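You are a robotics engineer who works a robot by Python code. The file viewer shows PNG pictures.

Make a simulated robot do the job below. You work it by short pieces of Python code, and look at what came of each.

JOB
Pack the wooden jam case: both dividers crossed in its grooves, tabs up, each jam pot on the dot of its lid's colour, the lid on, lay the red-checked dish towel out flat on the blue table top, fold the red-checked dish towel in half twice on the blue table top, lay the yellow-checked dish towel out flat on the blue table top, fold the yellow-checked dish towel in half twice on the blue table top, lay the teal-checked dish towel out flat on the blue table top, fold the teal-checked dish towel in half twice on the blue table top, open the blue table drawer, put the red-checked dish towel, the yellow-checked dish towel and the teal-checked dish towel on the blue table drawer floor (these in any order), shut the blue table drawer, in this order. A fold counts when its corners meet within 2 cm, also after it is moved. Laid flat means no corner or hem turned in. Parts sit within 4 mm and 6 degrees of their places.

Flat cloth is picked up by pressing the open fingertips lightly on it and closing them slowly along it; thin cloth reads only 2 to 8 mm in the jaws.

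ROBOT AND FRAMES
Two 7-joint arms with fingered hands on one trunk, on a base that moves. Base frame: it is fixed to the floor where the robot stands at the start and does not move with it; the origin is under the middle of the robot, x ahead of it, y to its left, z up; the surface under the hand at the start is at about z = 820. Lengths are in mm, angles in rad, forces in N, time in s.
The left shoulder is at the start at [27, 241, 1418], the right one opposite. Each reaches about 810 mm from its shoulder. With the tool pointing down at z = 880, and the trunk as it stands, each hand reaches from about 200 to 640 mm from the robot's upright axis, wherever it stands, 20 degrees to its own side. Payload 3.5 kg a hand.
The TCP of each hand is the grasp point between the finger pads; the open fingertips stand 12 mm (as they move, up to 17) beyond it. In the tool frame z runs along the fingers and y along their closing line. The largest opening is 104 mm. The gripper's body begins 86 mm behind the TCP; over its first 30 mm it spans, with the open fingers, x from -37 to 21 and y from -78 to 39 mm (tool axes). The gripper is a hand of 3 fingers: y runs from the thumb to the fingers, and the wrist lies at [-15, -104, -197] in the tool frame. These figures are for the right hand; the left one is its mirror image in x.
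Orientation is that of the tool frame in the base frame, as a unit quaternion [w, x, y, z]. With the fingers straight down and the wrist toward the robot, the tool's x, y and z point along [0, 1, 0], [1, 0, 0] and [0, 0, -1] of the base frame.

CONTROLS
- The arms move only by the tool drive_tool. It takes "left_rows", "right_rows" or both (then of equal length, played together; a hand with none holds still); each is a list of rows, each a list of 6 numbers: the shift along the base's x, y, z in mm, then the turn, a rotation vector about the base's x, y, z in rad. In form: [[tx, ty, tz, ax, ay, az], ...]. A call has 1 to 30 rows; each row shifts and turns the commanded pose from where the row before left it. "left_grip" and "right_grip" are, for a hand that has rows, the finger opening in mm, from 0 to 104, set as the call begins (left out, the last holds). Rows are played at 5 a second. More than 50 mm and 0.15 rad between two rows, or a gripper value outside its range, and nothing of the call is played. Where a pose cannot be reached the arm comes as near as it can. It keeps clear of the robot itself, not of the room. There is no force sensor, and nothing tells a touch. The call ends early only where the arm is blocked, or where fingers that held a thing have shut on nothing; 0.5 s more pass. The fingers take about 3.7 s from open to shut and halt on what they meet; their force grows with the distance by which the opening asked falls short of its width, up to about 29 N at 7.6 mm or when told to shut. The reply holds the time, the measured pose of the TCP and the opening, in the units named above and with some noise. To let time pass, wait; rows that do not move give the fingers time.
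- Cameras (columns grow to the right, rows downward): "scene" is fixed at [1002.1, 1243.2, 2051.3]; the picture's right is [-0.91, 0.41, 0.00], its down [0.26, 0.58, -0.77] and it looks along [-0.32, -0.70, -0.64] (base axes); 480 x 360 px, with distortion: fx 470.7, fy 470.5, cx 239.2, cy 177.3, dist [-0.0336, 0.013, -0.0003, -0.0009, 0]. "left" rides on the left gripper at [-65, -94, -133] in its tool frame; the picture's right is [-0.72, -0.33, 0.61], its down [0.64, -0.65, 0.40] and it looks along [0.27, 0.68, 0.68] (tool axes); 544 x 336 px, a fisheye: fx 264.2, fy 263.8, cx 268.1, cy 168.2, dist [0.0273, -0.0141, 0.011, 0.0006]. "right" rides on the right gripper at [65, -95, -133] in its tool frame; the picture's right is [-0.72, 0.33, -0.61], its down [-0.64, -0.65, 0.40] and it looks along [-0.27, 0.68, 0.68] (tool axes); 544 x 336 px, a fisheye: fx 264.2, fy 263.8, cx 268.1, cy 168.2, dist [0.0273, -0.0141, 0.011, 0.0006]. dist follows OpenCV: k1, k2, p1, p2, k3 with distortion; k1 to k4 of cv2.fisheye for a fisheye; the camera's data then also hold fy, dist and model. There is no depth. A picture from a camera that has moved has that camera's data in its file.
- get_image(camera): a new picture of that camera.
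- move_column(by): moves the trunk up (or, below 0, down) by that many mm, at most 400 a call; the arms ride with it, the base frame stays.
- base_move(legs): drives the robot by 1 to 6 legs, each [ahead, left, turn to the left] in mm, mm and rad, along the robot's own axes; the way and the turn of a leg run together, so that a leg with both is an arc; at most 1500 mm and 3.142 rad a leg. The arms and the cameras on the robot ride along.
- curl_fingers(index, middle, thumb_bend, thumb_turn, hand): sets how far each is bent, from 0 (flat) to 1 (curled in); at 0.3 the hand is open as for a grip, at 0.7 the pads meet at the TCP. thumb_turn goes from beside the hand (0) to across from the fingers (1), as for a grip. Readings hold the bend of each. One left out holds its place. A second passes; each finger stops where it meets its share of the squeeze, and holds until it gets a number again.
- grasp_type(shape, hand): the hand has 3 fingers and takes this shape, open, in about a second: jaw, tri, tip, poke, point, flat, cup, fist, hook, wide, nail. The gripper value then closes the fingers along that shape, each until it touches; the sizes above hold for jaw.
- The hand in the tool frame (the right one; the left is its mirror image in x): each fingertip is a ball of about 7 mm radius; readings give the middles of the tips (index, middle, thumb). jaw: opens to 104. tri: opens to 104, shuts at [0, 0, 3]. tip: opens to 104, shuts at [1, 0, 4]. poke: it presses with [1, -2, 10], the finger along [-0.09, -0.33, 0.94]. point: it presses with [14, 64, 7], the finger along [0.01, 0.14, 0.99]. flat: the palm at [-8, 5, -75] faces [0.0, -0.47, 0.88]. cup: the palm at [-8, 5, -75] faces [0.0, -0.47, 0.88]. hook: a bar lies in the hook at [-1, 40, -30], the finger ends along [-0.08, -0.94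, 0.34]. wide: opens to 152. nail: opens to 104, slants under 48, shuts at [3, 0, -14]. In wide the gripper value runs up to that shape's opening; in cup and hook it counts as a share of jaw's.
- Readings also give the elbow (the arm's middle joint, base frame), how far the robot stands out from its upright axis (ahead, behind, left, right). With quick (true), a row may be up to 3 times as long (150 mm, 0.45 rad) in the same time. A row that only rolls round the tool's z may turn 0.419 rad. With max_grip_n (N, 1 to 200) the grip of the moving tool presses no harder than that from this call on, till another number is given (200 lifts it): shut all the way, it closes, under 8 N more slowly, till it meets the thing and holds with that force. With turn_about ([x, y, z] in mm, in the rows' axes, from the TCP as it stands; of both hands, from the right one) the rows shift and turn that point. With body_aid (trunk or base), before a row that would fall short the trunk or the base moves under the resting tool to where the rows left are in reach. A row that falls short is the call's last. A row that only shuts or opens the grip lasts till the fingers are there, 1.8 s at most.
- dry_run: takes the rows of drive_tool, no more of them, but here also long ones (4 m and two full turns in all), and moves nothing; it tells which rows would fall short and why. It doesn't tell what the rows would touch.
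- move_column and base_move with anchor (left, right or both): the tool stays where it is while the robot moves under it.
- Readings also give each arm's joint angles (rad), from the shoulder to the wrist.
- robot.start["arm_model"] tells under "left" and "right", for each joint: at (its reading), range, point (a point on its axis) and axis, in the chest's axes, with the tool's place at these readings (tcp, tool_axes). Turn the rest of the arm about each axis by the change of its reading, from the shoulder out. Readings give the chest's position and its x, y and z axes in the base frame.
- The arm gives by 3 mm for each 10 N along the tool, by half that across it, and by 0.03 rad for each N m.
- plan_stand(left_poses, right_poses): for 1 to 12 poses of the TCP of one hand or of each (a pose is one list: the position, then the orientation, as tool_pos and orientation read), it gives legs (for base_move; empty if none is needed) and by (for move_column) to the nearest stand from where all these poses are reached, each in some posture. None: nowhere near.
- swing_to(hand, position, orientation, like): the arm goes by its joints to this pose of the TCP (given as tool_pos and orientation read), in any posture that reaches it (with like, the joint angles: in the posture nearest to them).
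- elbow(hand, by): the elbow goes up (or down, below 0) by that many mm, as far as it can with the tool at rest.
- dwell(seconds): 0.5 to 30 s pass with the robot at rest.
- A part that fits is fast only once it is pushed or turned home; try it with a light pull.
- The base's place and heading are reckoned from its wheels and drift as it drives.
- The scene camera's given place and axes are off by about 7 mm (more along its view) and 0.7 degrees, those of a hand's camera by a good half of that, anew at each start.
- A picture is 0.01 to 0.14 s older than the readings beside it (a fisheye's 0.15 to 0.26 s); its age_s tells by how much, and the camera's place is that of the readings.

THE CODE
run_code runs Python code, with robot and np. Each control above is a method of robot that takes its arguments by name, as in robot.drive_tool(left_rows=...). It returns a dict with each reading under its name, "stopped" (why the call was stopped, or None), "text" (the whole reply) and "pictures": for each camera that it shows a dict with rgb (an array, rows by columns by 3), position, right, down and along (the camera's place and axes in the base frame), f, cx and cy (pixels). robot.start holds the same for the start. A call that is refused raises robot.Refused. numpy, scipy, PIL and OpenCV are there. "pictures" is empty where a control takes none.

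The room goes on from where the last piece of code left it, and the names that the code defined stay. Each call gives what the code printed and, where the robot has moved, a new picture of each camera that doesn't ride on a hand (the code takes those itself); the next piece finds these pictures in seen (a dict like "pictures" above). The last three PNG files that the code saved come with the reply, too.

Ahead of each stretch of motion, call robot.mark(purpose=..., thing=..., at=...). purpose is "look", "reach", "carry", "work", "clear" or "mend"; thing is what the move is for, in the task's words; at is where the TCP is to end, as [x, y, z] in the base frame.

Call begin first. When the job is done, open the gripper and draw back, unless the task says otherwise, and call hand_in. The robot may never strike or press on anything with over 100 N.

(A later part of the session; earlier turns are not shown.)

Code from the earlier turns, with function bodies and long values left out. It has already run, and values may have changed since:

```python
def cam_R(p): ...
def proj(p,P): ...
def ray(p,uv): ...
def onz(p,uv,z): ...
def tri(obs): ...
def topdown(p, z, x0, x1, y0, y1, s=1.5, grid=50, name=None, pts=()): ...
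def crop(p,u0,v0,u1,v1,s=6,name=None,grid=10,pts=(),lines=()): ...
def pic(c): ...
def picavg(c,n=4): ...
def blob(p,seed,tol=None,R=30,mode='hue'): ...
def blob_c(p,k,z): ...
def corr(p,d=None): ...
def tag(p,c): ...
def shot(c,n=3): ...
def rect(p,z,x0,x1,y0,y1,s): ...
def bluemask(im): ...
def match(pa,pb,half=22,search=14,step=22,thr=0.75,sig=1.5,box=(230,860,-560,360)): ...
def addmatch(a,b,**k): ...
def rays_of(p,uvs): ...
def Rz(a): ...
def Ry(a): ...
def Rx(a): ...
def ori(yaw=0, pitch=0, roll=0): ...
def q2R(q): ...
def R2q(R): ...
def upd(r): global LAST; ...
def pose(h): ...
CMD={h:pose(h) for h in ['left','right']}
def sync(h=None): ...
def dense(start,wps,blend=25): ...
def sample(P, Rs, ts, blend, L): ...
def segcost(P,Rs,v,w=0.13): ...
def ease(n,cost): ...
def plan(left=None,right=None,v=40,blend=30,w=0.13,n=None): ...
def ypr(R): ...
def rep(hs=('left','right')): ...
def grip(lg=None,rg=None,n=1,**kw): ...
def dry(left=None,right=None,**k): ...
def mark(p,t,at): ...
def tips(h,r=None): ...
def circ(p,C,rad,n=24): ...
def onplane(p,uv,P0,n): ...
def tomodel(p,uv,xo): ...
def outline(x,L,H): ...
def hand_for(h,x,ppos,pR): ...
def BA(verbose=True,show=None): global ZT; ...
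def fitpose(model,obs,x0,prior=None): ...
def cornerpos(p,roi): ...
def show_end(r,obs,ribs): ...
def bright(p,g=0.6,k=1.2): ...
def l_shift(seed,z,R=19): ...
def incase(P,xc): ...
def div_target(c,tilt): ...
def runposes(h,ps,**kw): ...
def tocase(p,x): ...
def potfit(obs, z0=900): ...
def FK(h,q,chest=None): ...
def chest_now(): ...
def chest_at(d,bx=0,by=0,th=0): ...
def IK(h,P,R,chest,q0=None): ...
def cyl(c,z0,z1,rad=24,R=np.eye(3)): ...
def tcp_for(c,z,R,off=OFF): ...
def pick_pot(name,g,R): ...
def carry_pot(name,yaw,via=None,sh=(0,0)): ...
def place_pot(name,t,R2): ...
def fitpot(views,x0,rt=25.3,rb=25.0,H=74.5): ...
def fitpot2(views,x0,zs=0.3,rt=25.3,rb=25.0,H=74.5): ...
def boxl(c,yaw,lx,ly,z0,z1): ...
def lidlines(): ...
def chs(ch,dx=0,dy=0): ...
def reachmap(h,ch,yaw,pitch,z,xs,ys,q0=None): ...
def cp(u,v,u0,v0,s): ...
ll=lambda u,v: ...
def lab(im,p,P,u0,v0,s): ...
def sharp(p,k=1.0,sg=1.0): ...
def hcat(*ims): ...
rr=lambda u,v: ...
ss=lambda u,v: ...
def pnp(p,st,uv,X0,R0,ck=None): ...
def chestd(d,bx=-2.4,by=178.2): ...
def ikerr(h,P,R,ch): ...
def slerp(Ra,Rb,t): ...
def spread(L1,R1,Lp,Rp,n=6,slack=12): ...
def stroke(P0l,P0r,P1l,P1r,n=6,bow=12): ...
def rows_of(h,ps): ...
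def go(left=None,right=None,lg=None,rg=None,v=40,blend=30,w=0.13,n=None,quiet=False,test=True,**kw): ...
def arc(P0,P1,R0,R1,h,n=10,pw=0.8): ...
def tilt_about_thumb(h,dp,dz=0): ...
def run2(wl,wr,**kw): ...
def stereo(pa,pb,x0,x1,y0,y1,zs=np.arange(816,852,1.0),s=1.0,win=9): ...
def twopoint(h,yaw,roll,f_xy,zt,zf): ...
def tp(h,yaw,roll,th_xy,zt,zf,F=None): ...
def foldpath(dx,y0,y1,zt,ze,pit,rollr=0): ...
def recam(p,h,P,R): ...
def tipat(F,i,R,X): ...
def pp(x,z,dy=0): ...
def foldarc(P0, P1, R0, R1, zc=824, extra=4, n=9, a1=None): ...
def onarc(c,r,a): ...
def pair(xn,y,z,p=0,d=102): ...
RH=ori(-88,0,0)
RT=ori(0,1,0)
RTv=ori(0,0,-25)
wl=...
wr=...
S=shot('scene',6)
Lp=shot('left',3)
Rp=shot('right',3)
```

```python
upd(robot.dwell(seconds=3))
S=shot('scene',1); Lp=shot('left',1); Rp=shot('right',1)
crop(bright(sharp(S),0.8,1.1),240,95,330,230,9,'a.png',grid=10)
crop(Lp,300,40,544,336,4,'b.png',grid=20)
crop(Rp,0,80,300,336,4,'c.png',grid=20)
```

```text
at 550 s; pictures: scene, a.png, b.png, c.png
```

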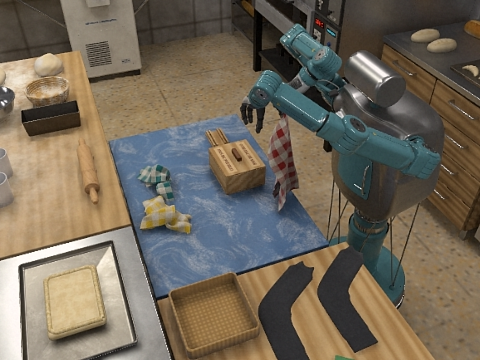

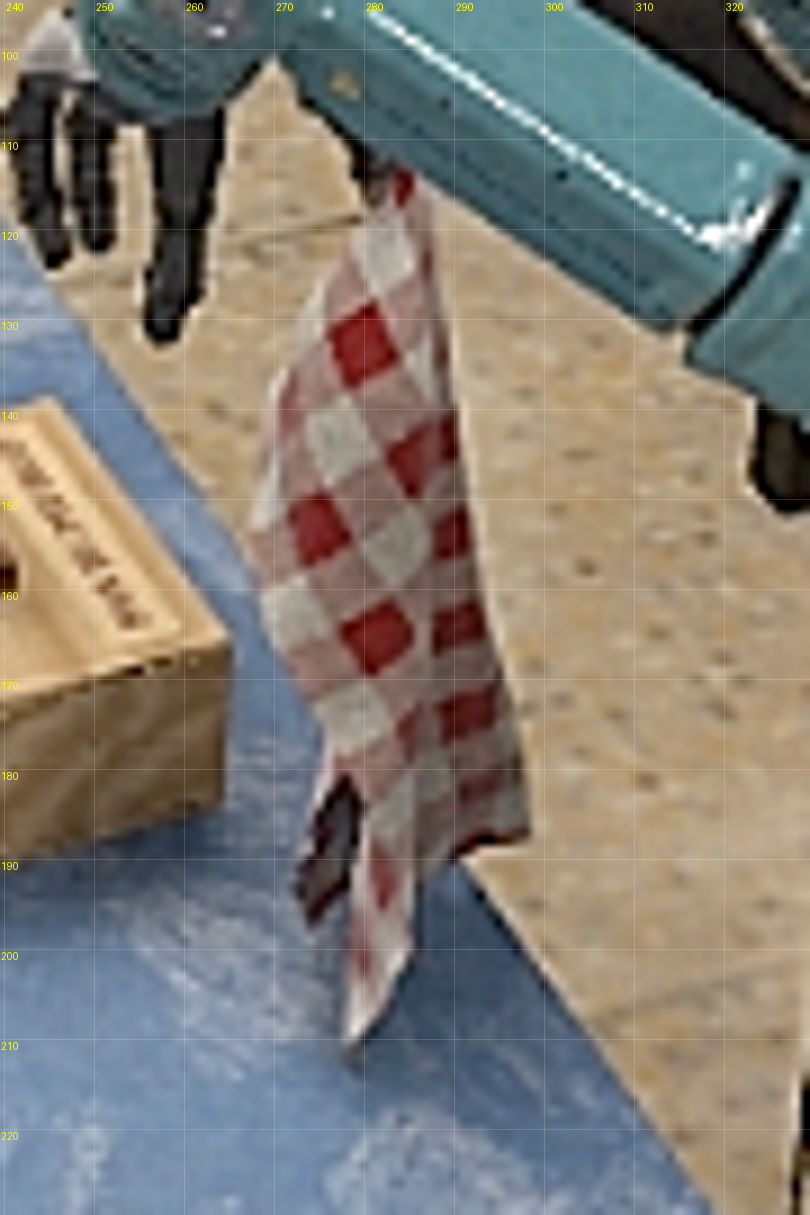

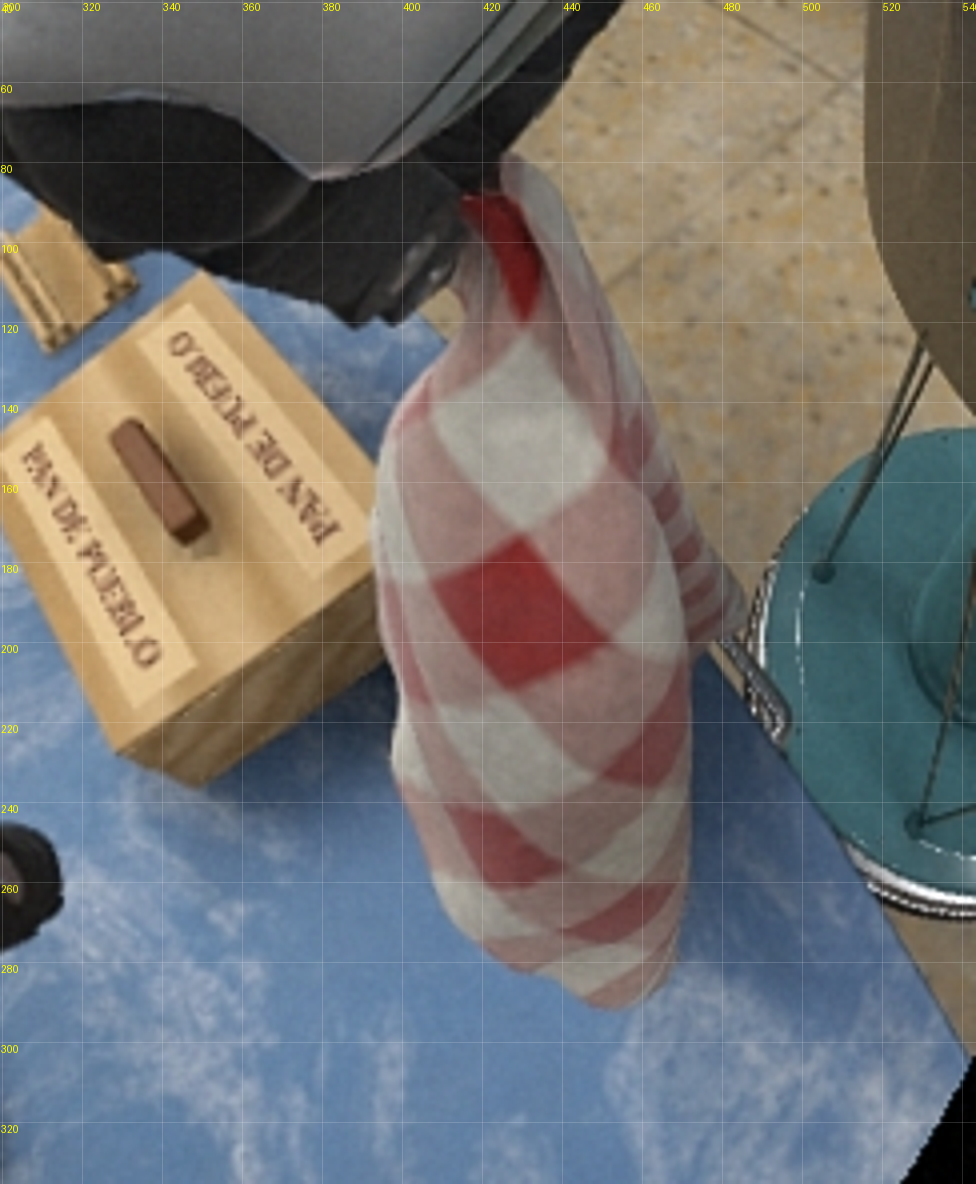

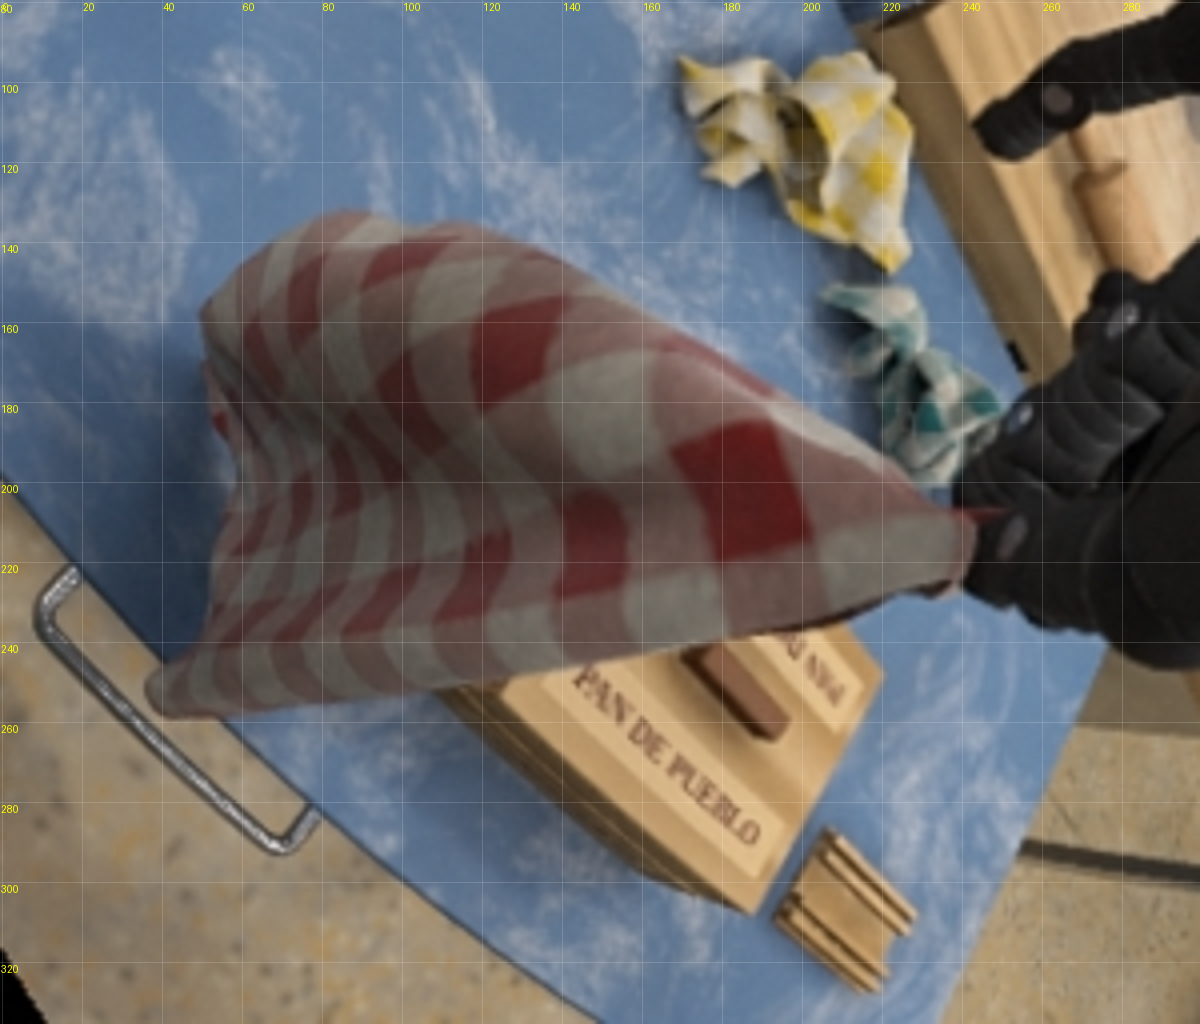

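```python
mark('mend','red-checked dish towel',[560,315,860])
# left out of the way while the right brings the hanging strip over the table
wl=[(np.array([440,220,1180.]),RH),(np.array([400,480,1080.]),ori(-70,0,0))]
wr=[(np.array([330,112,1238.]),RTv),(np.array([400,85,1240.]),ori(0,5,-15))]
try: go(left=wl,right=wr,v=32,blend=30)
except Exception as e: print(e)
upd(robot.dwell(seconds=1))
S=shot('scene',1); Rp=shot('right',1)
crop(bright(sharp(S),0.8,1.1),210,95,320,230,8,'a.png',grid=10)
crop(Rp,0,80,300,336,4,'c.png',grid=20)
```

```text
t 553.5 rows 14 stopped None
left [ 399.3  480.9 1080.8] [-70.    0.2  -0. ] w 45.8 err [-0.7  0.9  0.8] [-0.2 -0.   0. ] q [1.95, 1.07, -1.3, 1.52, 2.07, -1.5, -0.68] elb [139.0, 672.0, 1160.0]
right [ 399.5   84.9 1239.3] [  0.    5.  -15.1] w 0.0 err [-0.5 -0.1 -0.7] [-0.1  0.   0. ] q [2.61, 0.32, -1.64, 1.51, 1.58, -1.73, 1.03] elb [178.0, -126.0, 1341.0]
at 555 s; pictures: scene, a.png, c.png
```

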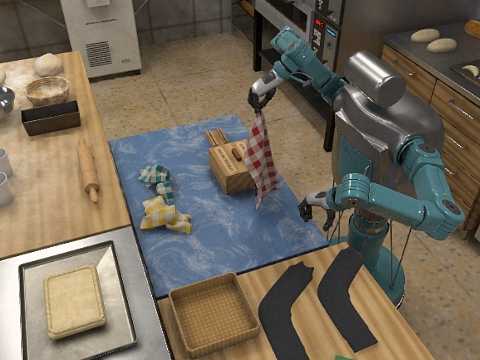

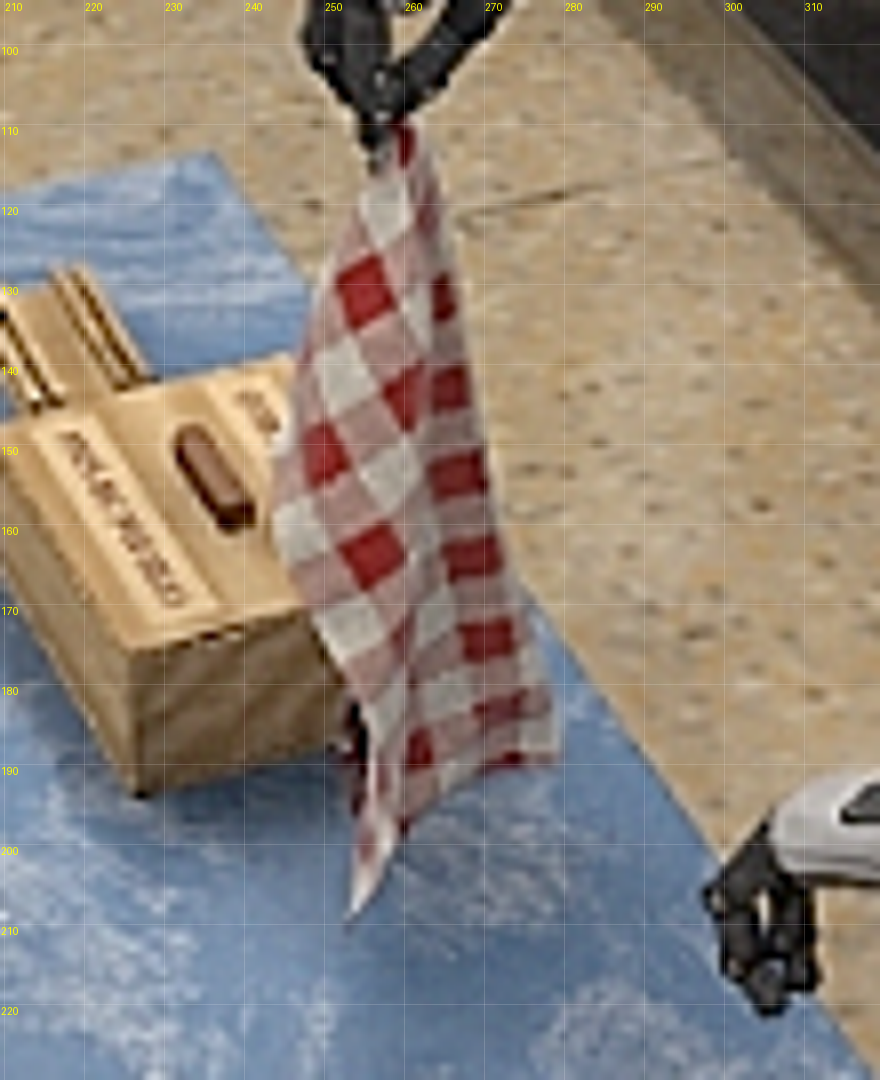

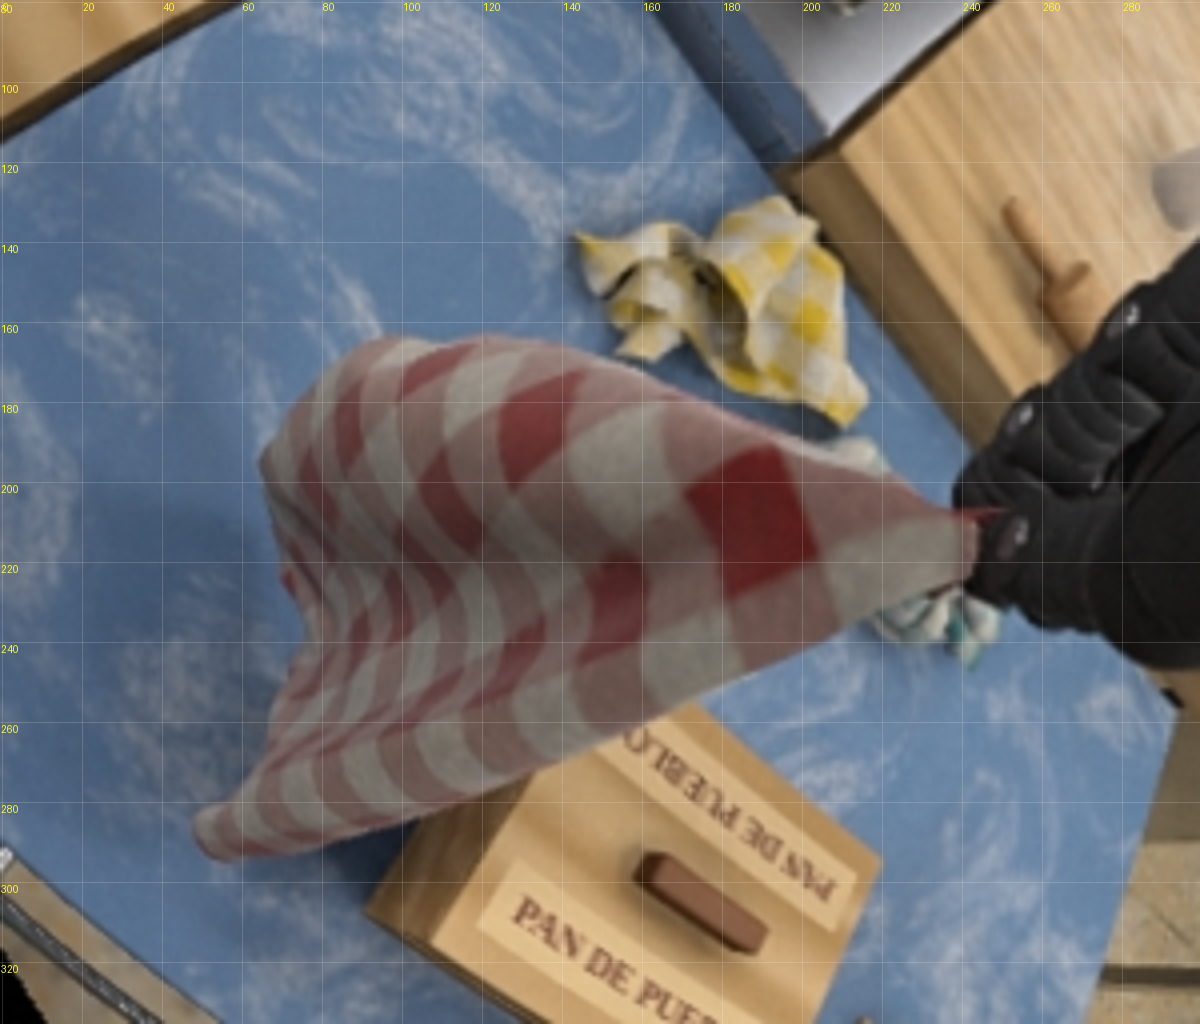

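```python
R1=ori(-32,5,-10); R2=ori(-30,5,0); R3=ori(-10,25,0)
wr=[(np.array([405,85,1236.]),R1),(np.array([405,125,1215.]),R1),(np.array([402,190,1165.]),R2),(np.array([402,295,1055.]),R2),(np.array([470,320,965.]),ori(-20,15,0)),(np.array([575,305,862.]),R3)]
r=dry(right=wr,v=22,blend=20)
```

```text
31 right hand would fall short: row 24, 29, 30 (row 24: joint 2 at its end (1 is at the shoulder); short by 10.0 mm and 0.017 rad; the last pose is in reach with the trunk moved by -100.0 mm; with body_aid the robot looks for a place from which the rows are in reach)
right fingertips at the last pose, as now bent (base frame): [[576.0, 312.0, 864.0], [564.0, 296.0, 863.0], [566.0, 306.0, 863.0]]
at 556 s; pictures: scene
```

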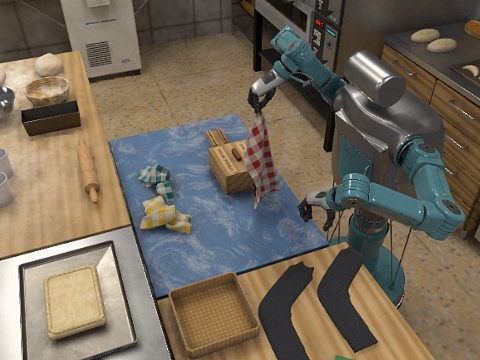

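```python
wr=[(np.array([405,85,1236.]),R1),(np.array([405,125,1215.]),R1),(np.array([402,190,1165.]),ori(-22,5,0)),(np.array([402,285,1065.]),ori(0,5,10))]
try: go(right=wr,v=22,blend=20)
except Exception as e: print(e)
S=shot('scene',4); Rp=shot('right',2); Lp=shot('left',2)
crop(bright(sharp(S),0.8,1.1),215,150,325,260,9,'a.png',grid=10)
crop(Lp,0,0,544,336,2,'b.png',grid=20)
crop(Rp,0,0,544,336,2,'c.png',grid=20)
```

```text
t 559.9 rows 18 stopped None
right [ 401.4  285.2 1064. ] [ 0.1  5.1 10. ] w 0.0 err [-0.6  0.2 -1. ] [-0.  -0.1  0.1] q [2.29, 0.03, -1.71, 1.62, 1.33, -1.3, 1.74] elb [243.0, -41.0, 1268.0]
at 560 s; pictures: scene, a.png, b.png, c.png
```

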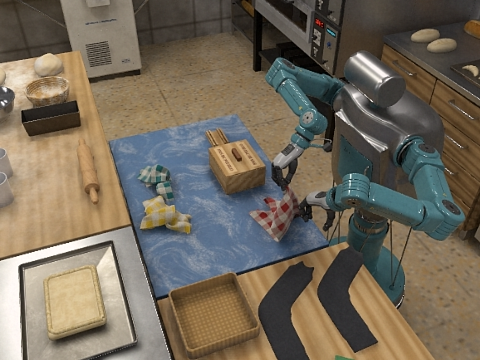

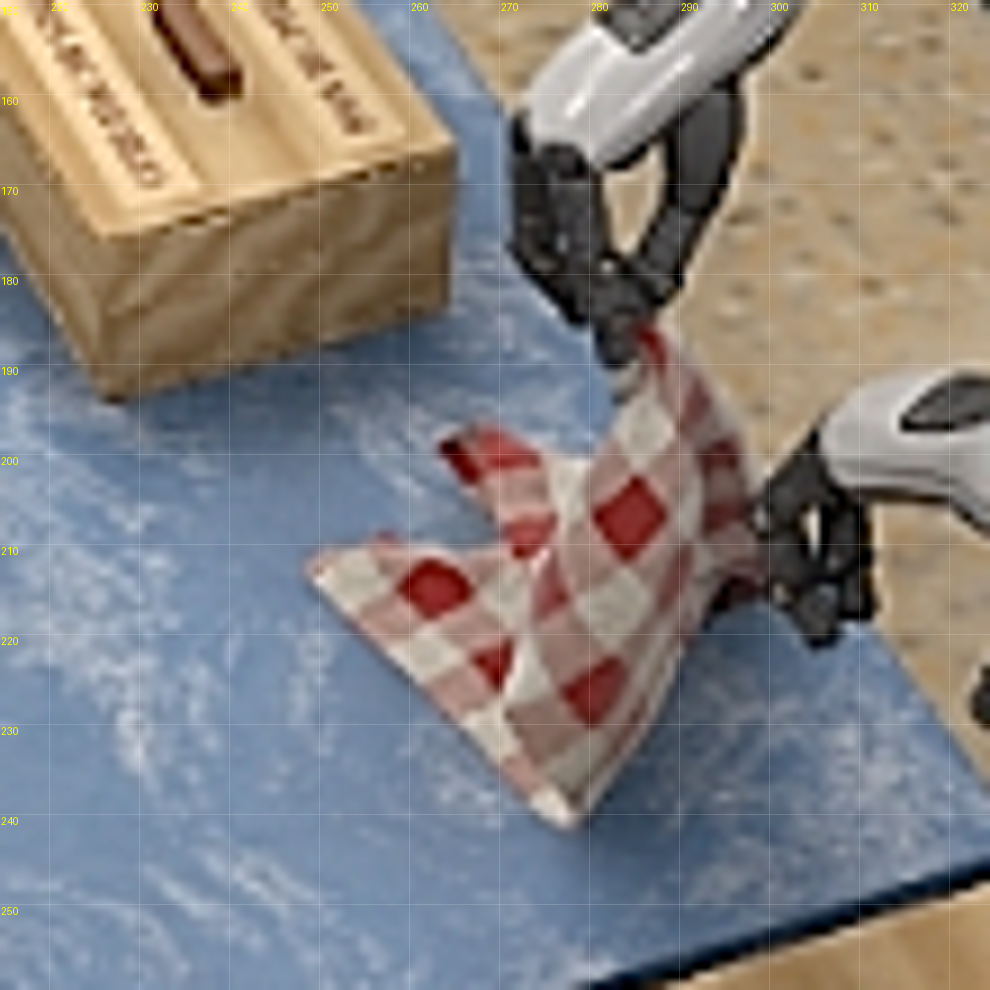

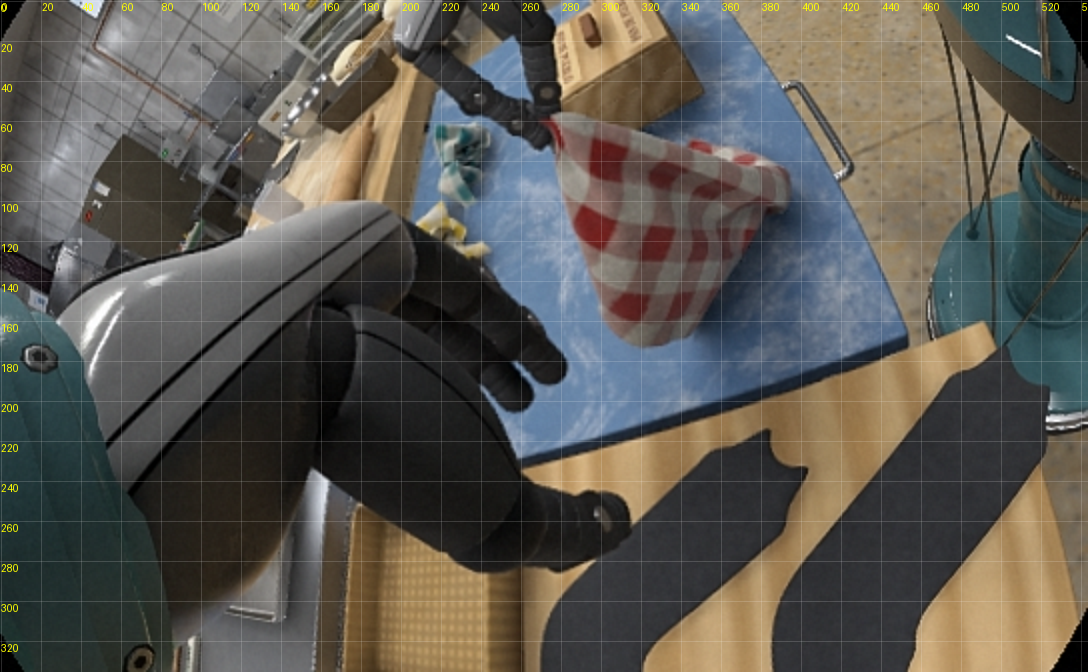

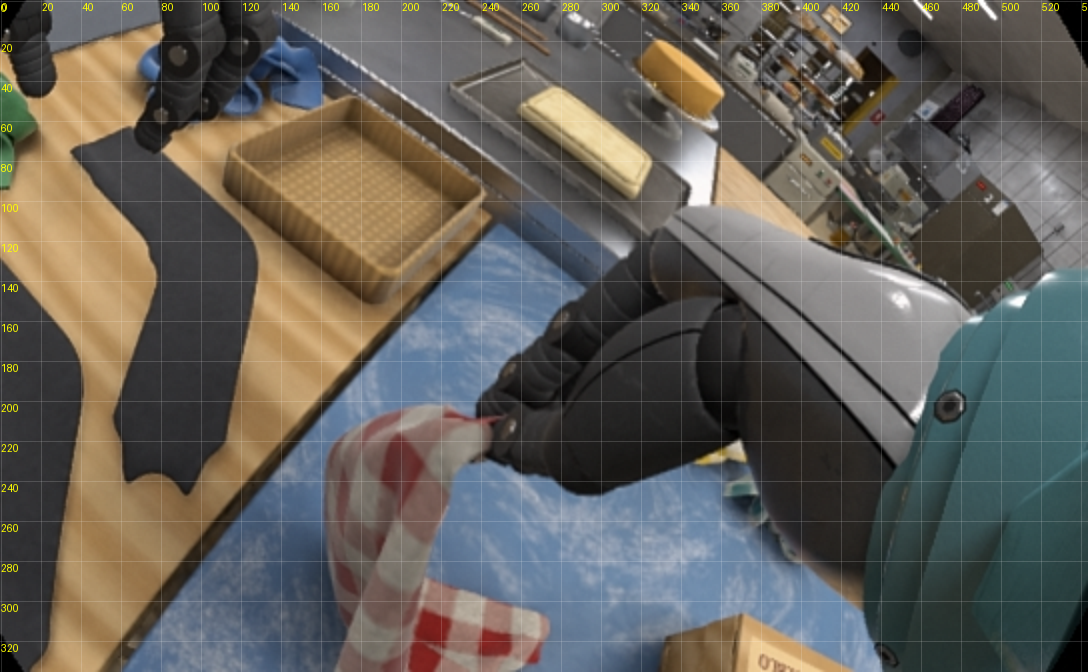

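```python
wr=[(np.array([445,315,985.]),ori(15,12,15)),(np.array([520,318,872.]),ori(25,22,20))]
try:
    go(right=wr,v=24,blend=25)
    grip(rg=40)
    wr=[(np.array([515,312,930.]),ori(25,22,20)),(np.array([420,150,985.]),ori(55,5,5)),(np.array([345,95,935.]),ori(80,0,0))]
    wl=[(np.array([400,480,1080.]),ori(-70,0,0)),(np.array([440,380,1010.]),ori(-75,0,0)),(np.array([450,200,930.]),ori(-85,0,0))]
    go(left=wl,right=wr,v=34,blend=35)
except Exception as e: print(e)
S=shot('scene',4); Rp=shot('right',3); Lp=shot('left',3)
crop(bright(sharp(S),0.8,1.1),215,150,325,260,9,'a.png',grid=10)
crop(Lp,0,0,544,336,2,'b.png',grid=20)
crop(Rp,0,0,544,336,2,'c.png',grid=20)
```

```text
t 563.4 rows 12 stopped None
right [520.  318.1 870.9] [25.  21.8 19.9] w 0.0 err [ 0.   0.1 -1.1] [-0.2  0.2 -0. ] q [1.7, 0.08, -1.9, 1.26, 0.49, -0.42, 1.66] elb [280.0, -58.0, 1091.0]
t 564.6 stopped None [('right', 40.5, [519.8, 318.0, 870.9])]
t 568.3 rows 15 stopped None
left [450.1 199.7 930.3] [-84.8   0.    0.1] w 45.8 err [ 0.1 -0.3  0.3] [ 0.  -0.1  0.2] q [1.73, 0.39, -1.48, 1.32, 1.88, -1.09, -0.64] elb [265.0, 510.0, 1113.0]
right [344.9  94.8 933.8] [80. -0.  0.] w 40.5 err [-0.1 -0.2 -1.2] [ 0. -0.  0.] q [2.55, 0.45, -2.57, 1.98, -0.22, 0.37, 2.03] elb [194.0, -178.0, 1300.0]
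at 568 s; pictures: scene, a.png, b.png, c.png
```

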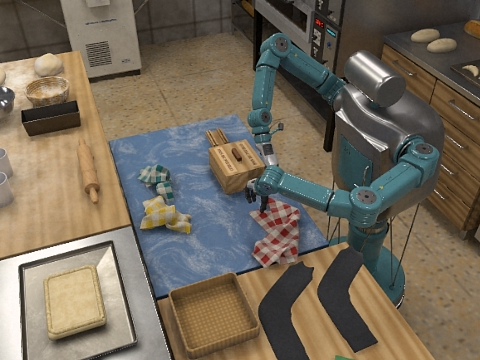

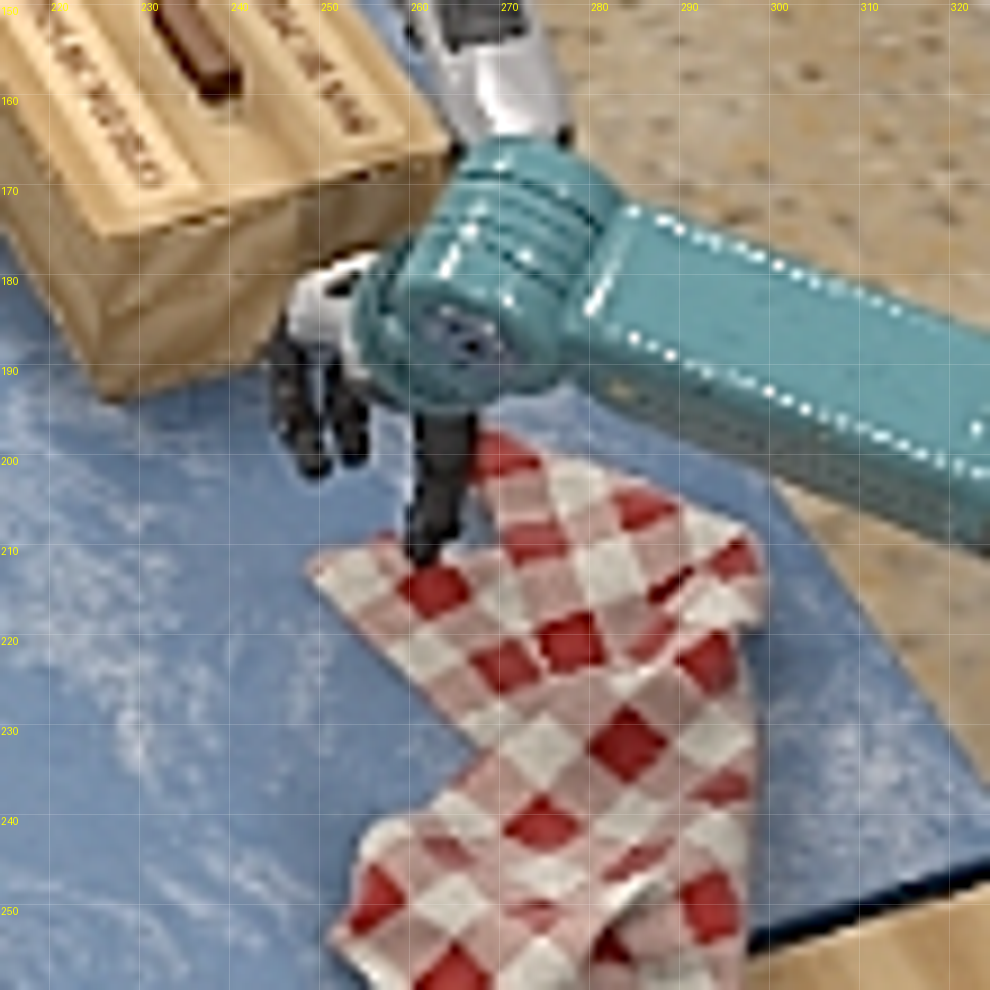

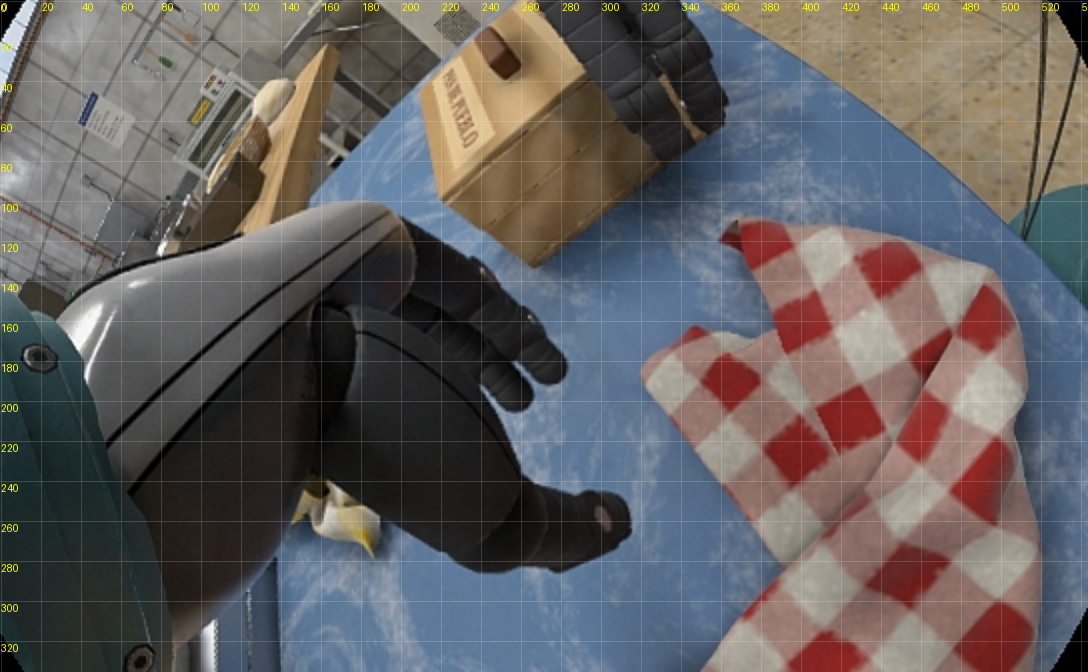

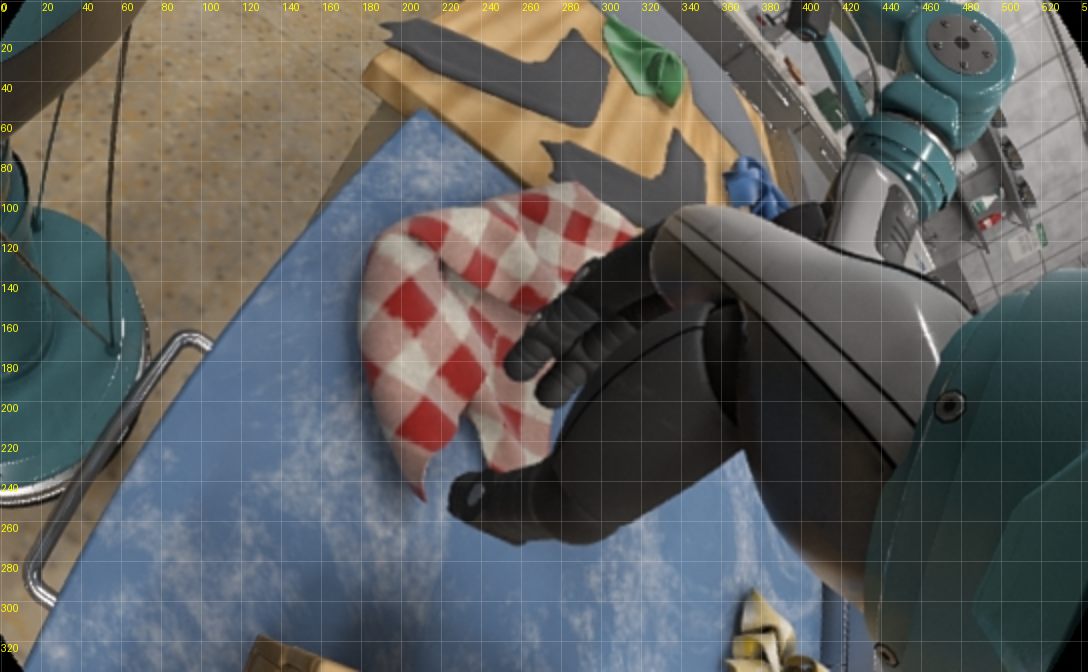

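```python
topdown(Lp,821,260,490,50,280,4.5,grid=10,name='a.png')
topdown(Rp,821,260,490,50,280,4.5,grid=10,name='b.png')
crop(Lp,310,95,420,215,8,'c.png',grid=10)
print(tri([(Lp,(359.5,119)),(Rp,(213,251))]), tri([(Lp,(371,110)),(Rp,(214,228))]), tri([(Lp,(320,187)),(S,(248.3,212.3))]))
```

```text
(array([367.6,  91.7, 831.3]), [[0.6, -0.1], [0.5, 0.4]]) (array([353.6, 106.9, 849.4]), [[0.7, -0.2], [0.6, 0.5]]) (array([448.1, 125. , 820.8]), [[-0.6, -0.5], [0.1, 0.2]])
at 568 s; pictures: a.png, b.png, c.png
```

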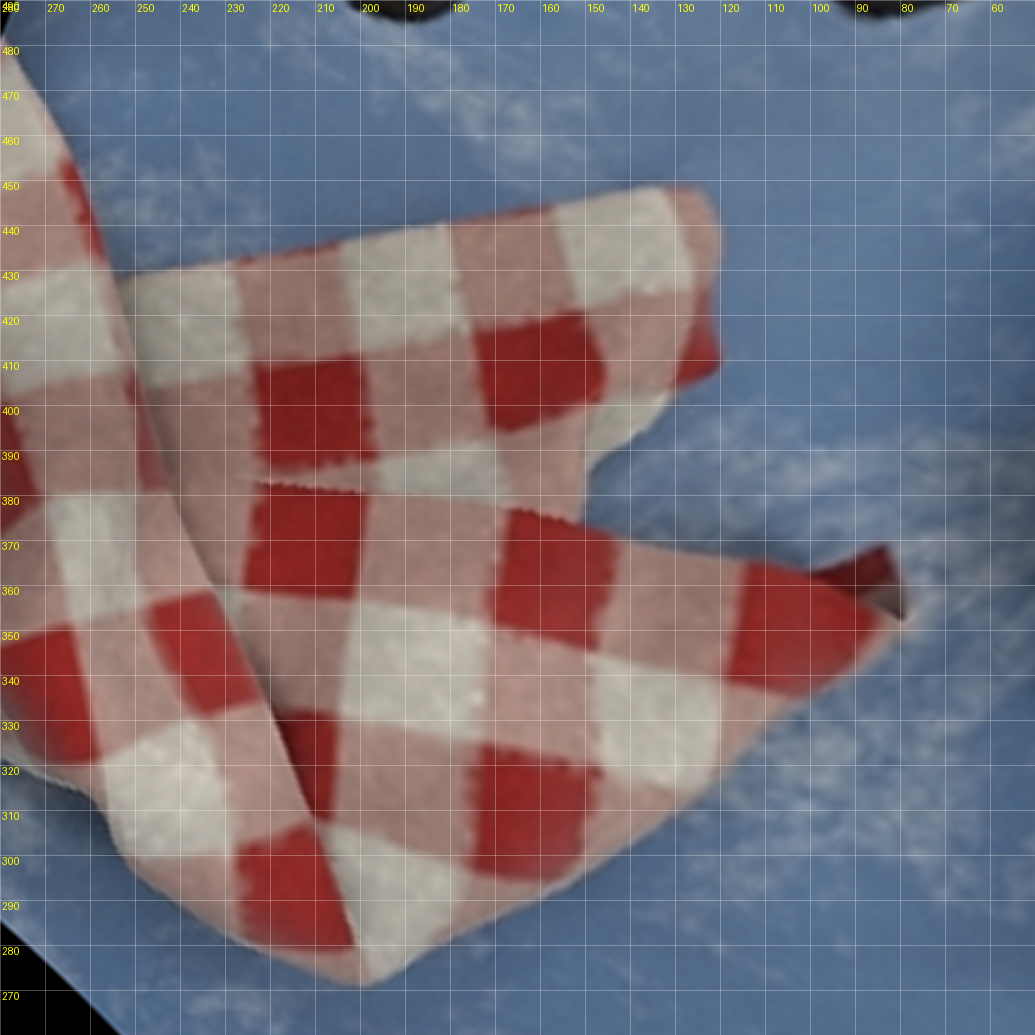

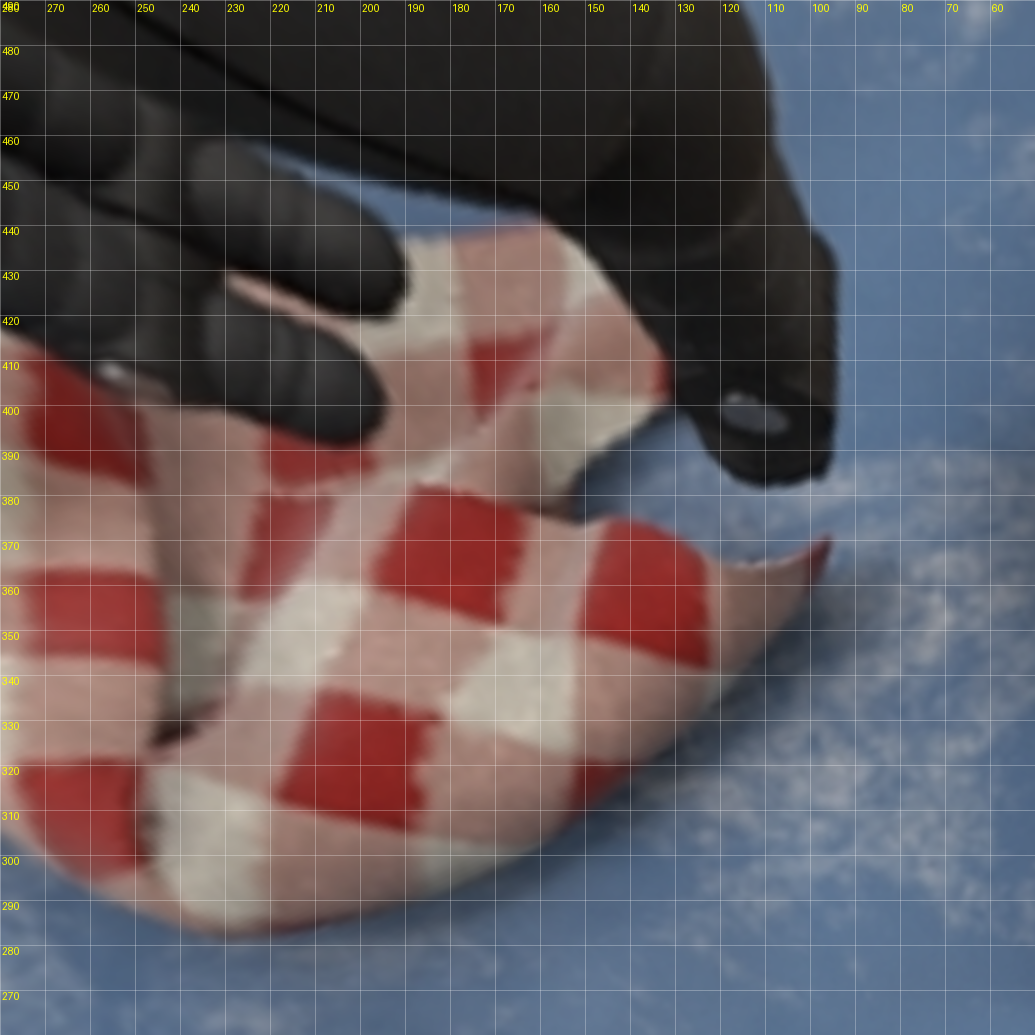

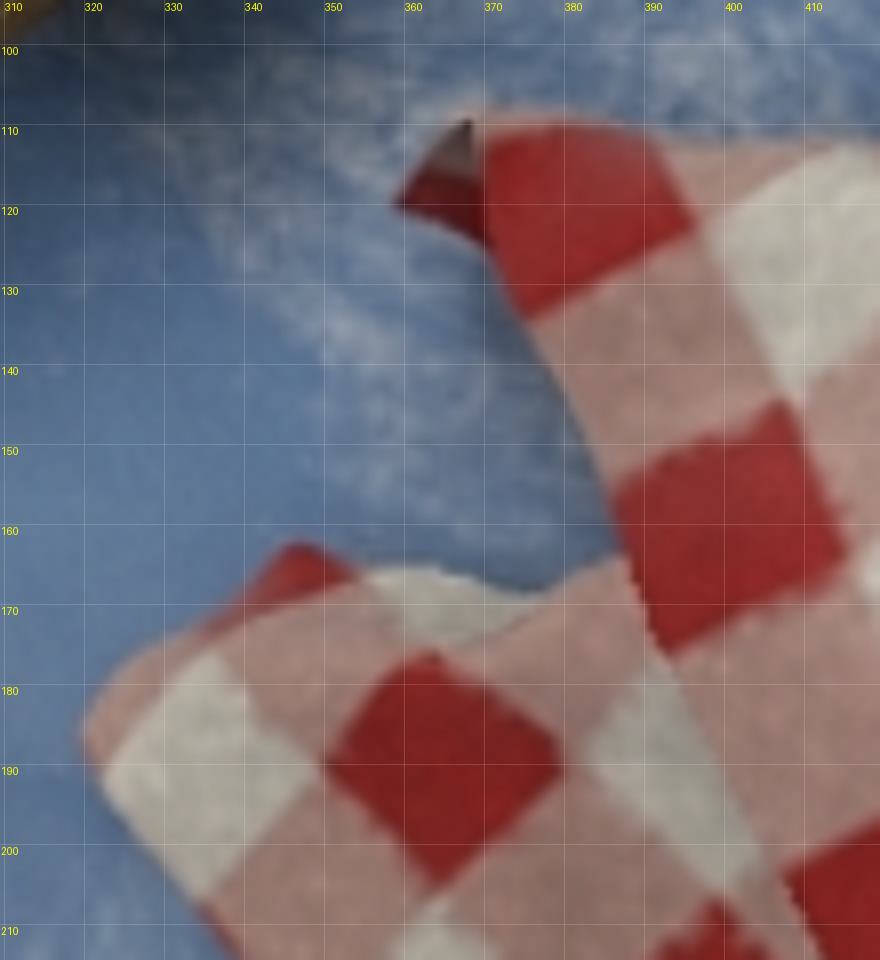

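```python
mark('mend','red-checked dish towel',[352,113,836])
RH=ori(-80,0,0); RT=ori(82,0,0)
wl=[(np.array([432,165,880.]),RH),(np.array([430,158,850.]),RH),(np.array([430,158,829.]),RH)]
wr=[(np.array([350,110,885.]),RT),(np.array([352,112,860.]),RT),(np.array([352,112,837.]),RT)]
try: go(left=wl,right=wr,lg=39,rg=39,v=14,blend=8)
except Exception as e: print(e)
print(tips('left').round(1),tips('right').round(1))
Lp=shot('left',3); Rp=shot('right',3)
crop(Lp,200,80,460,320,4,'a.png',grid=20)
crop(Rp,130,100,390,320,4,'b.png',grid=20)
```

```text
t 570.8 rows 10 stopped None
left [429.7 157.3 832.9] [-80.2   0.1   0.1] w 39.1 err [-0.3 -0.7  3.9] [-0.1 -0.1 -0.2] q [1.58, 0.32, -1.6, 1.37, 1.69, -0.85, -0.46] elb [266.0, 489.0, 1067.0]
right [351.6 111.6 836.5] [82.1 -0.1  0.2] w 39.9 err [-0.4 -0.4 -0.5] [-0.1  0.2  0.1] q [2.25, 0.39, -2.54, 1.87, -0.26, 0.22, 1.92] elb [244.0, -158.0, 1232.0]
[[427.9 131.6 828.8]
 [445.  133.8 829.9]
 [424.7 183.7 829.8]] [[349.7 138.8 832.2]
 [366.5 137.6 832.1]
 [348.5  83.9 833.6]]
at 571 s; pictures: scene, a.png, b.png
```

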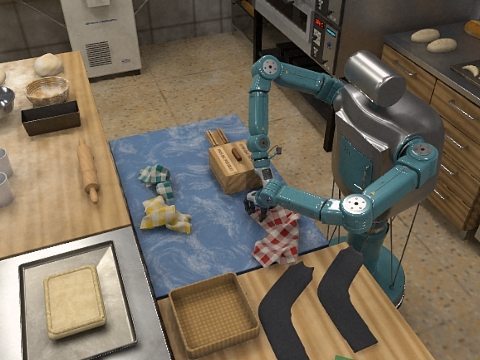

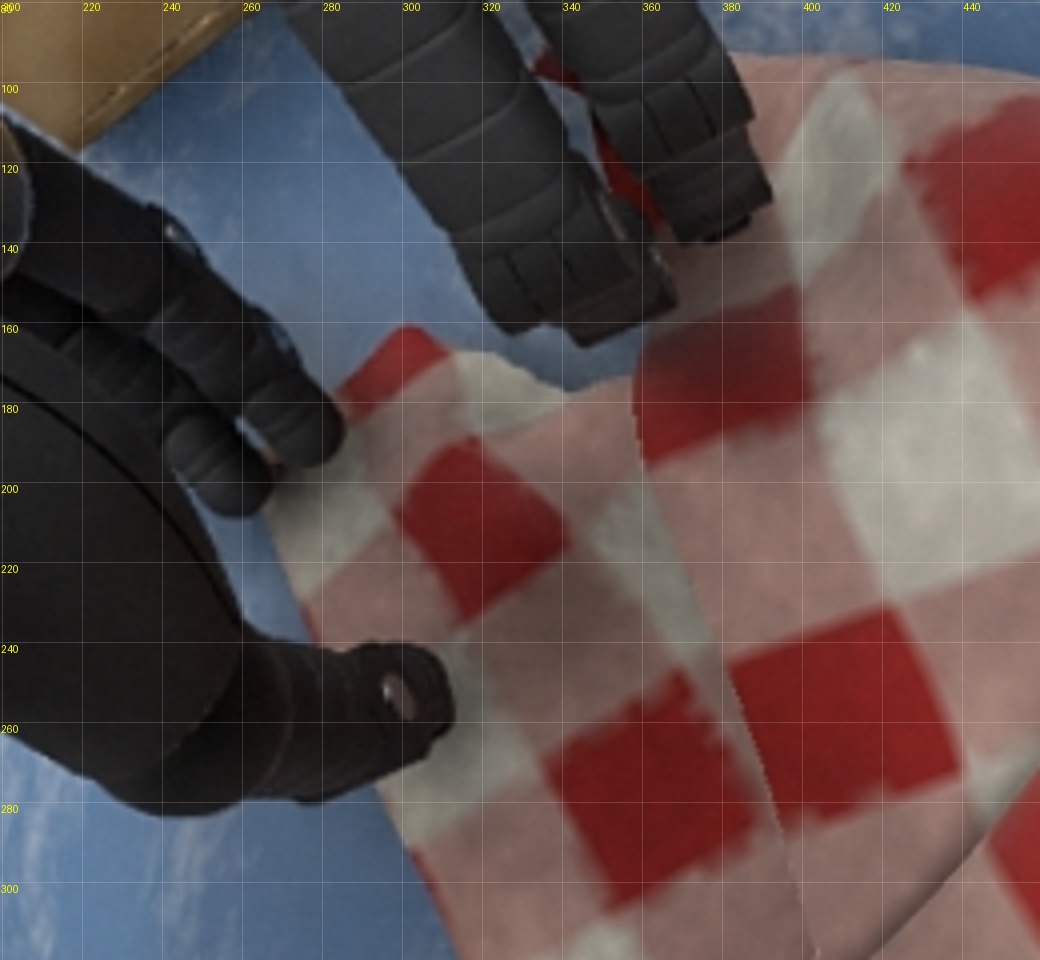

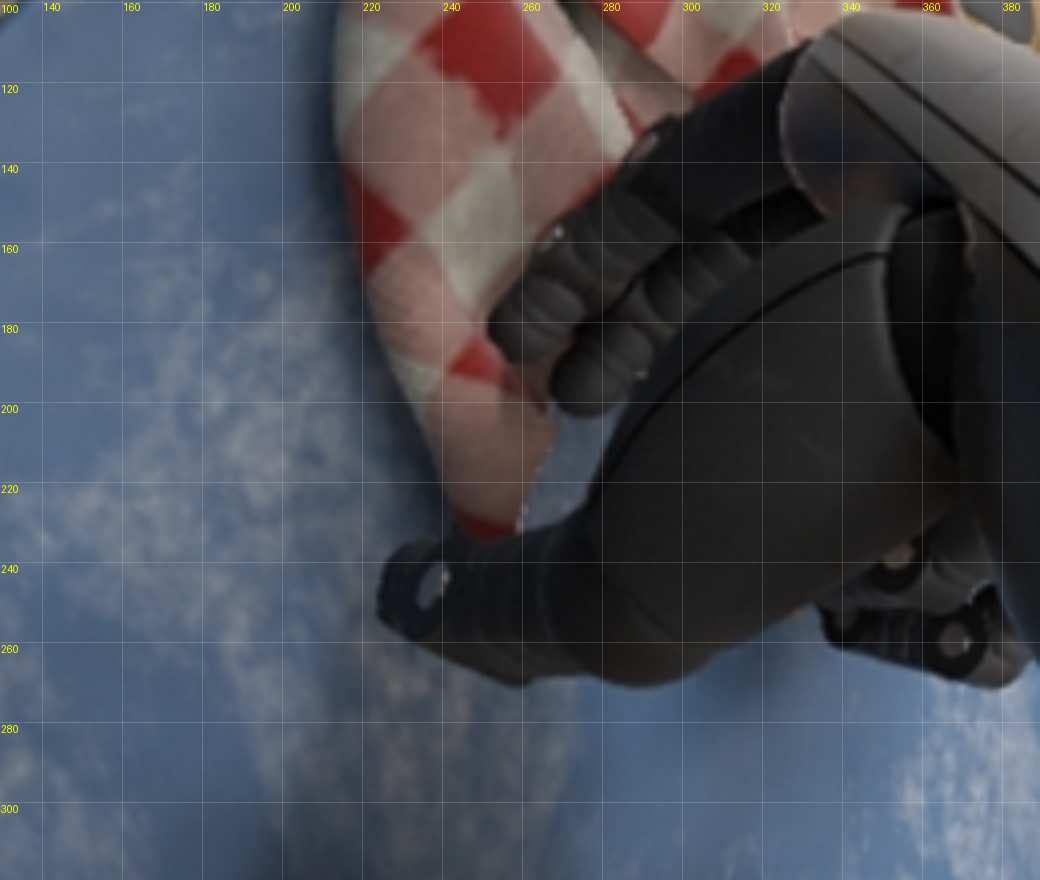

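```python
import time
rep()
print(CMD)
S=shot('scene');Lp=shot('left');Rp=shot('right')
topdown(S,820,200,900,-350,450,1.6,grid=50,name='a.png')
from PIL import Image
Image.fromarray(np.hstack([Lp['rgb'],Rp['rgb']]).astype(np.uint8)).resize((1632,504)).save('b.png')
```

```text
left [429.7 157.3 832.9] [-80.2   0.1   0.1] w 39.1 err [-0.3 -0.7  3.9] [-0.1 -0.1 -0.2] q [1.58, 0.32, -1.6, 1.37, 1.69, -0.85, -0.46] elb [266.0, 489.0, 1067.0]
right [351.6 111.6 836.5] [82.1 -0.1  0.2] w 39.9 err [-0.4 -0.4 -0.5] [-0.1  0.2  0.1] q [2.25, 0.39, -2.54, 1.87, -0.26, 0.22, 1.92] elb [244.0, -158.0, 1232.0]
{'left': (array([430., 158., 829.]), array([[ 0.98480775,  0.17364818,  0.        ],
       [ 0.17364818, -0.98480775,  0.        ],
       [ 0.        ,  0.        , -1.        ]])), 'right': (array([352., 112., 837.]), array([[-0.99026807,  0.1391731 ,  0.        ],
       [ 0.1391731 ,  0.99026807,  0.        ],
       [ 0.        ,  0.        , -1.        ]]))}
at 571 s; pictures: a.png, b.png
```

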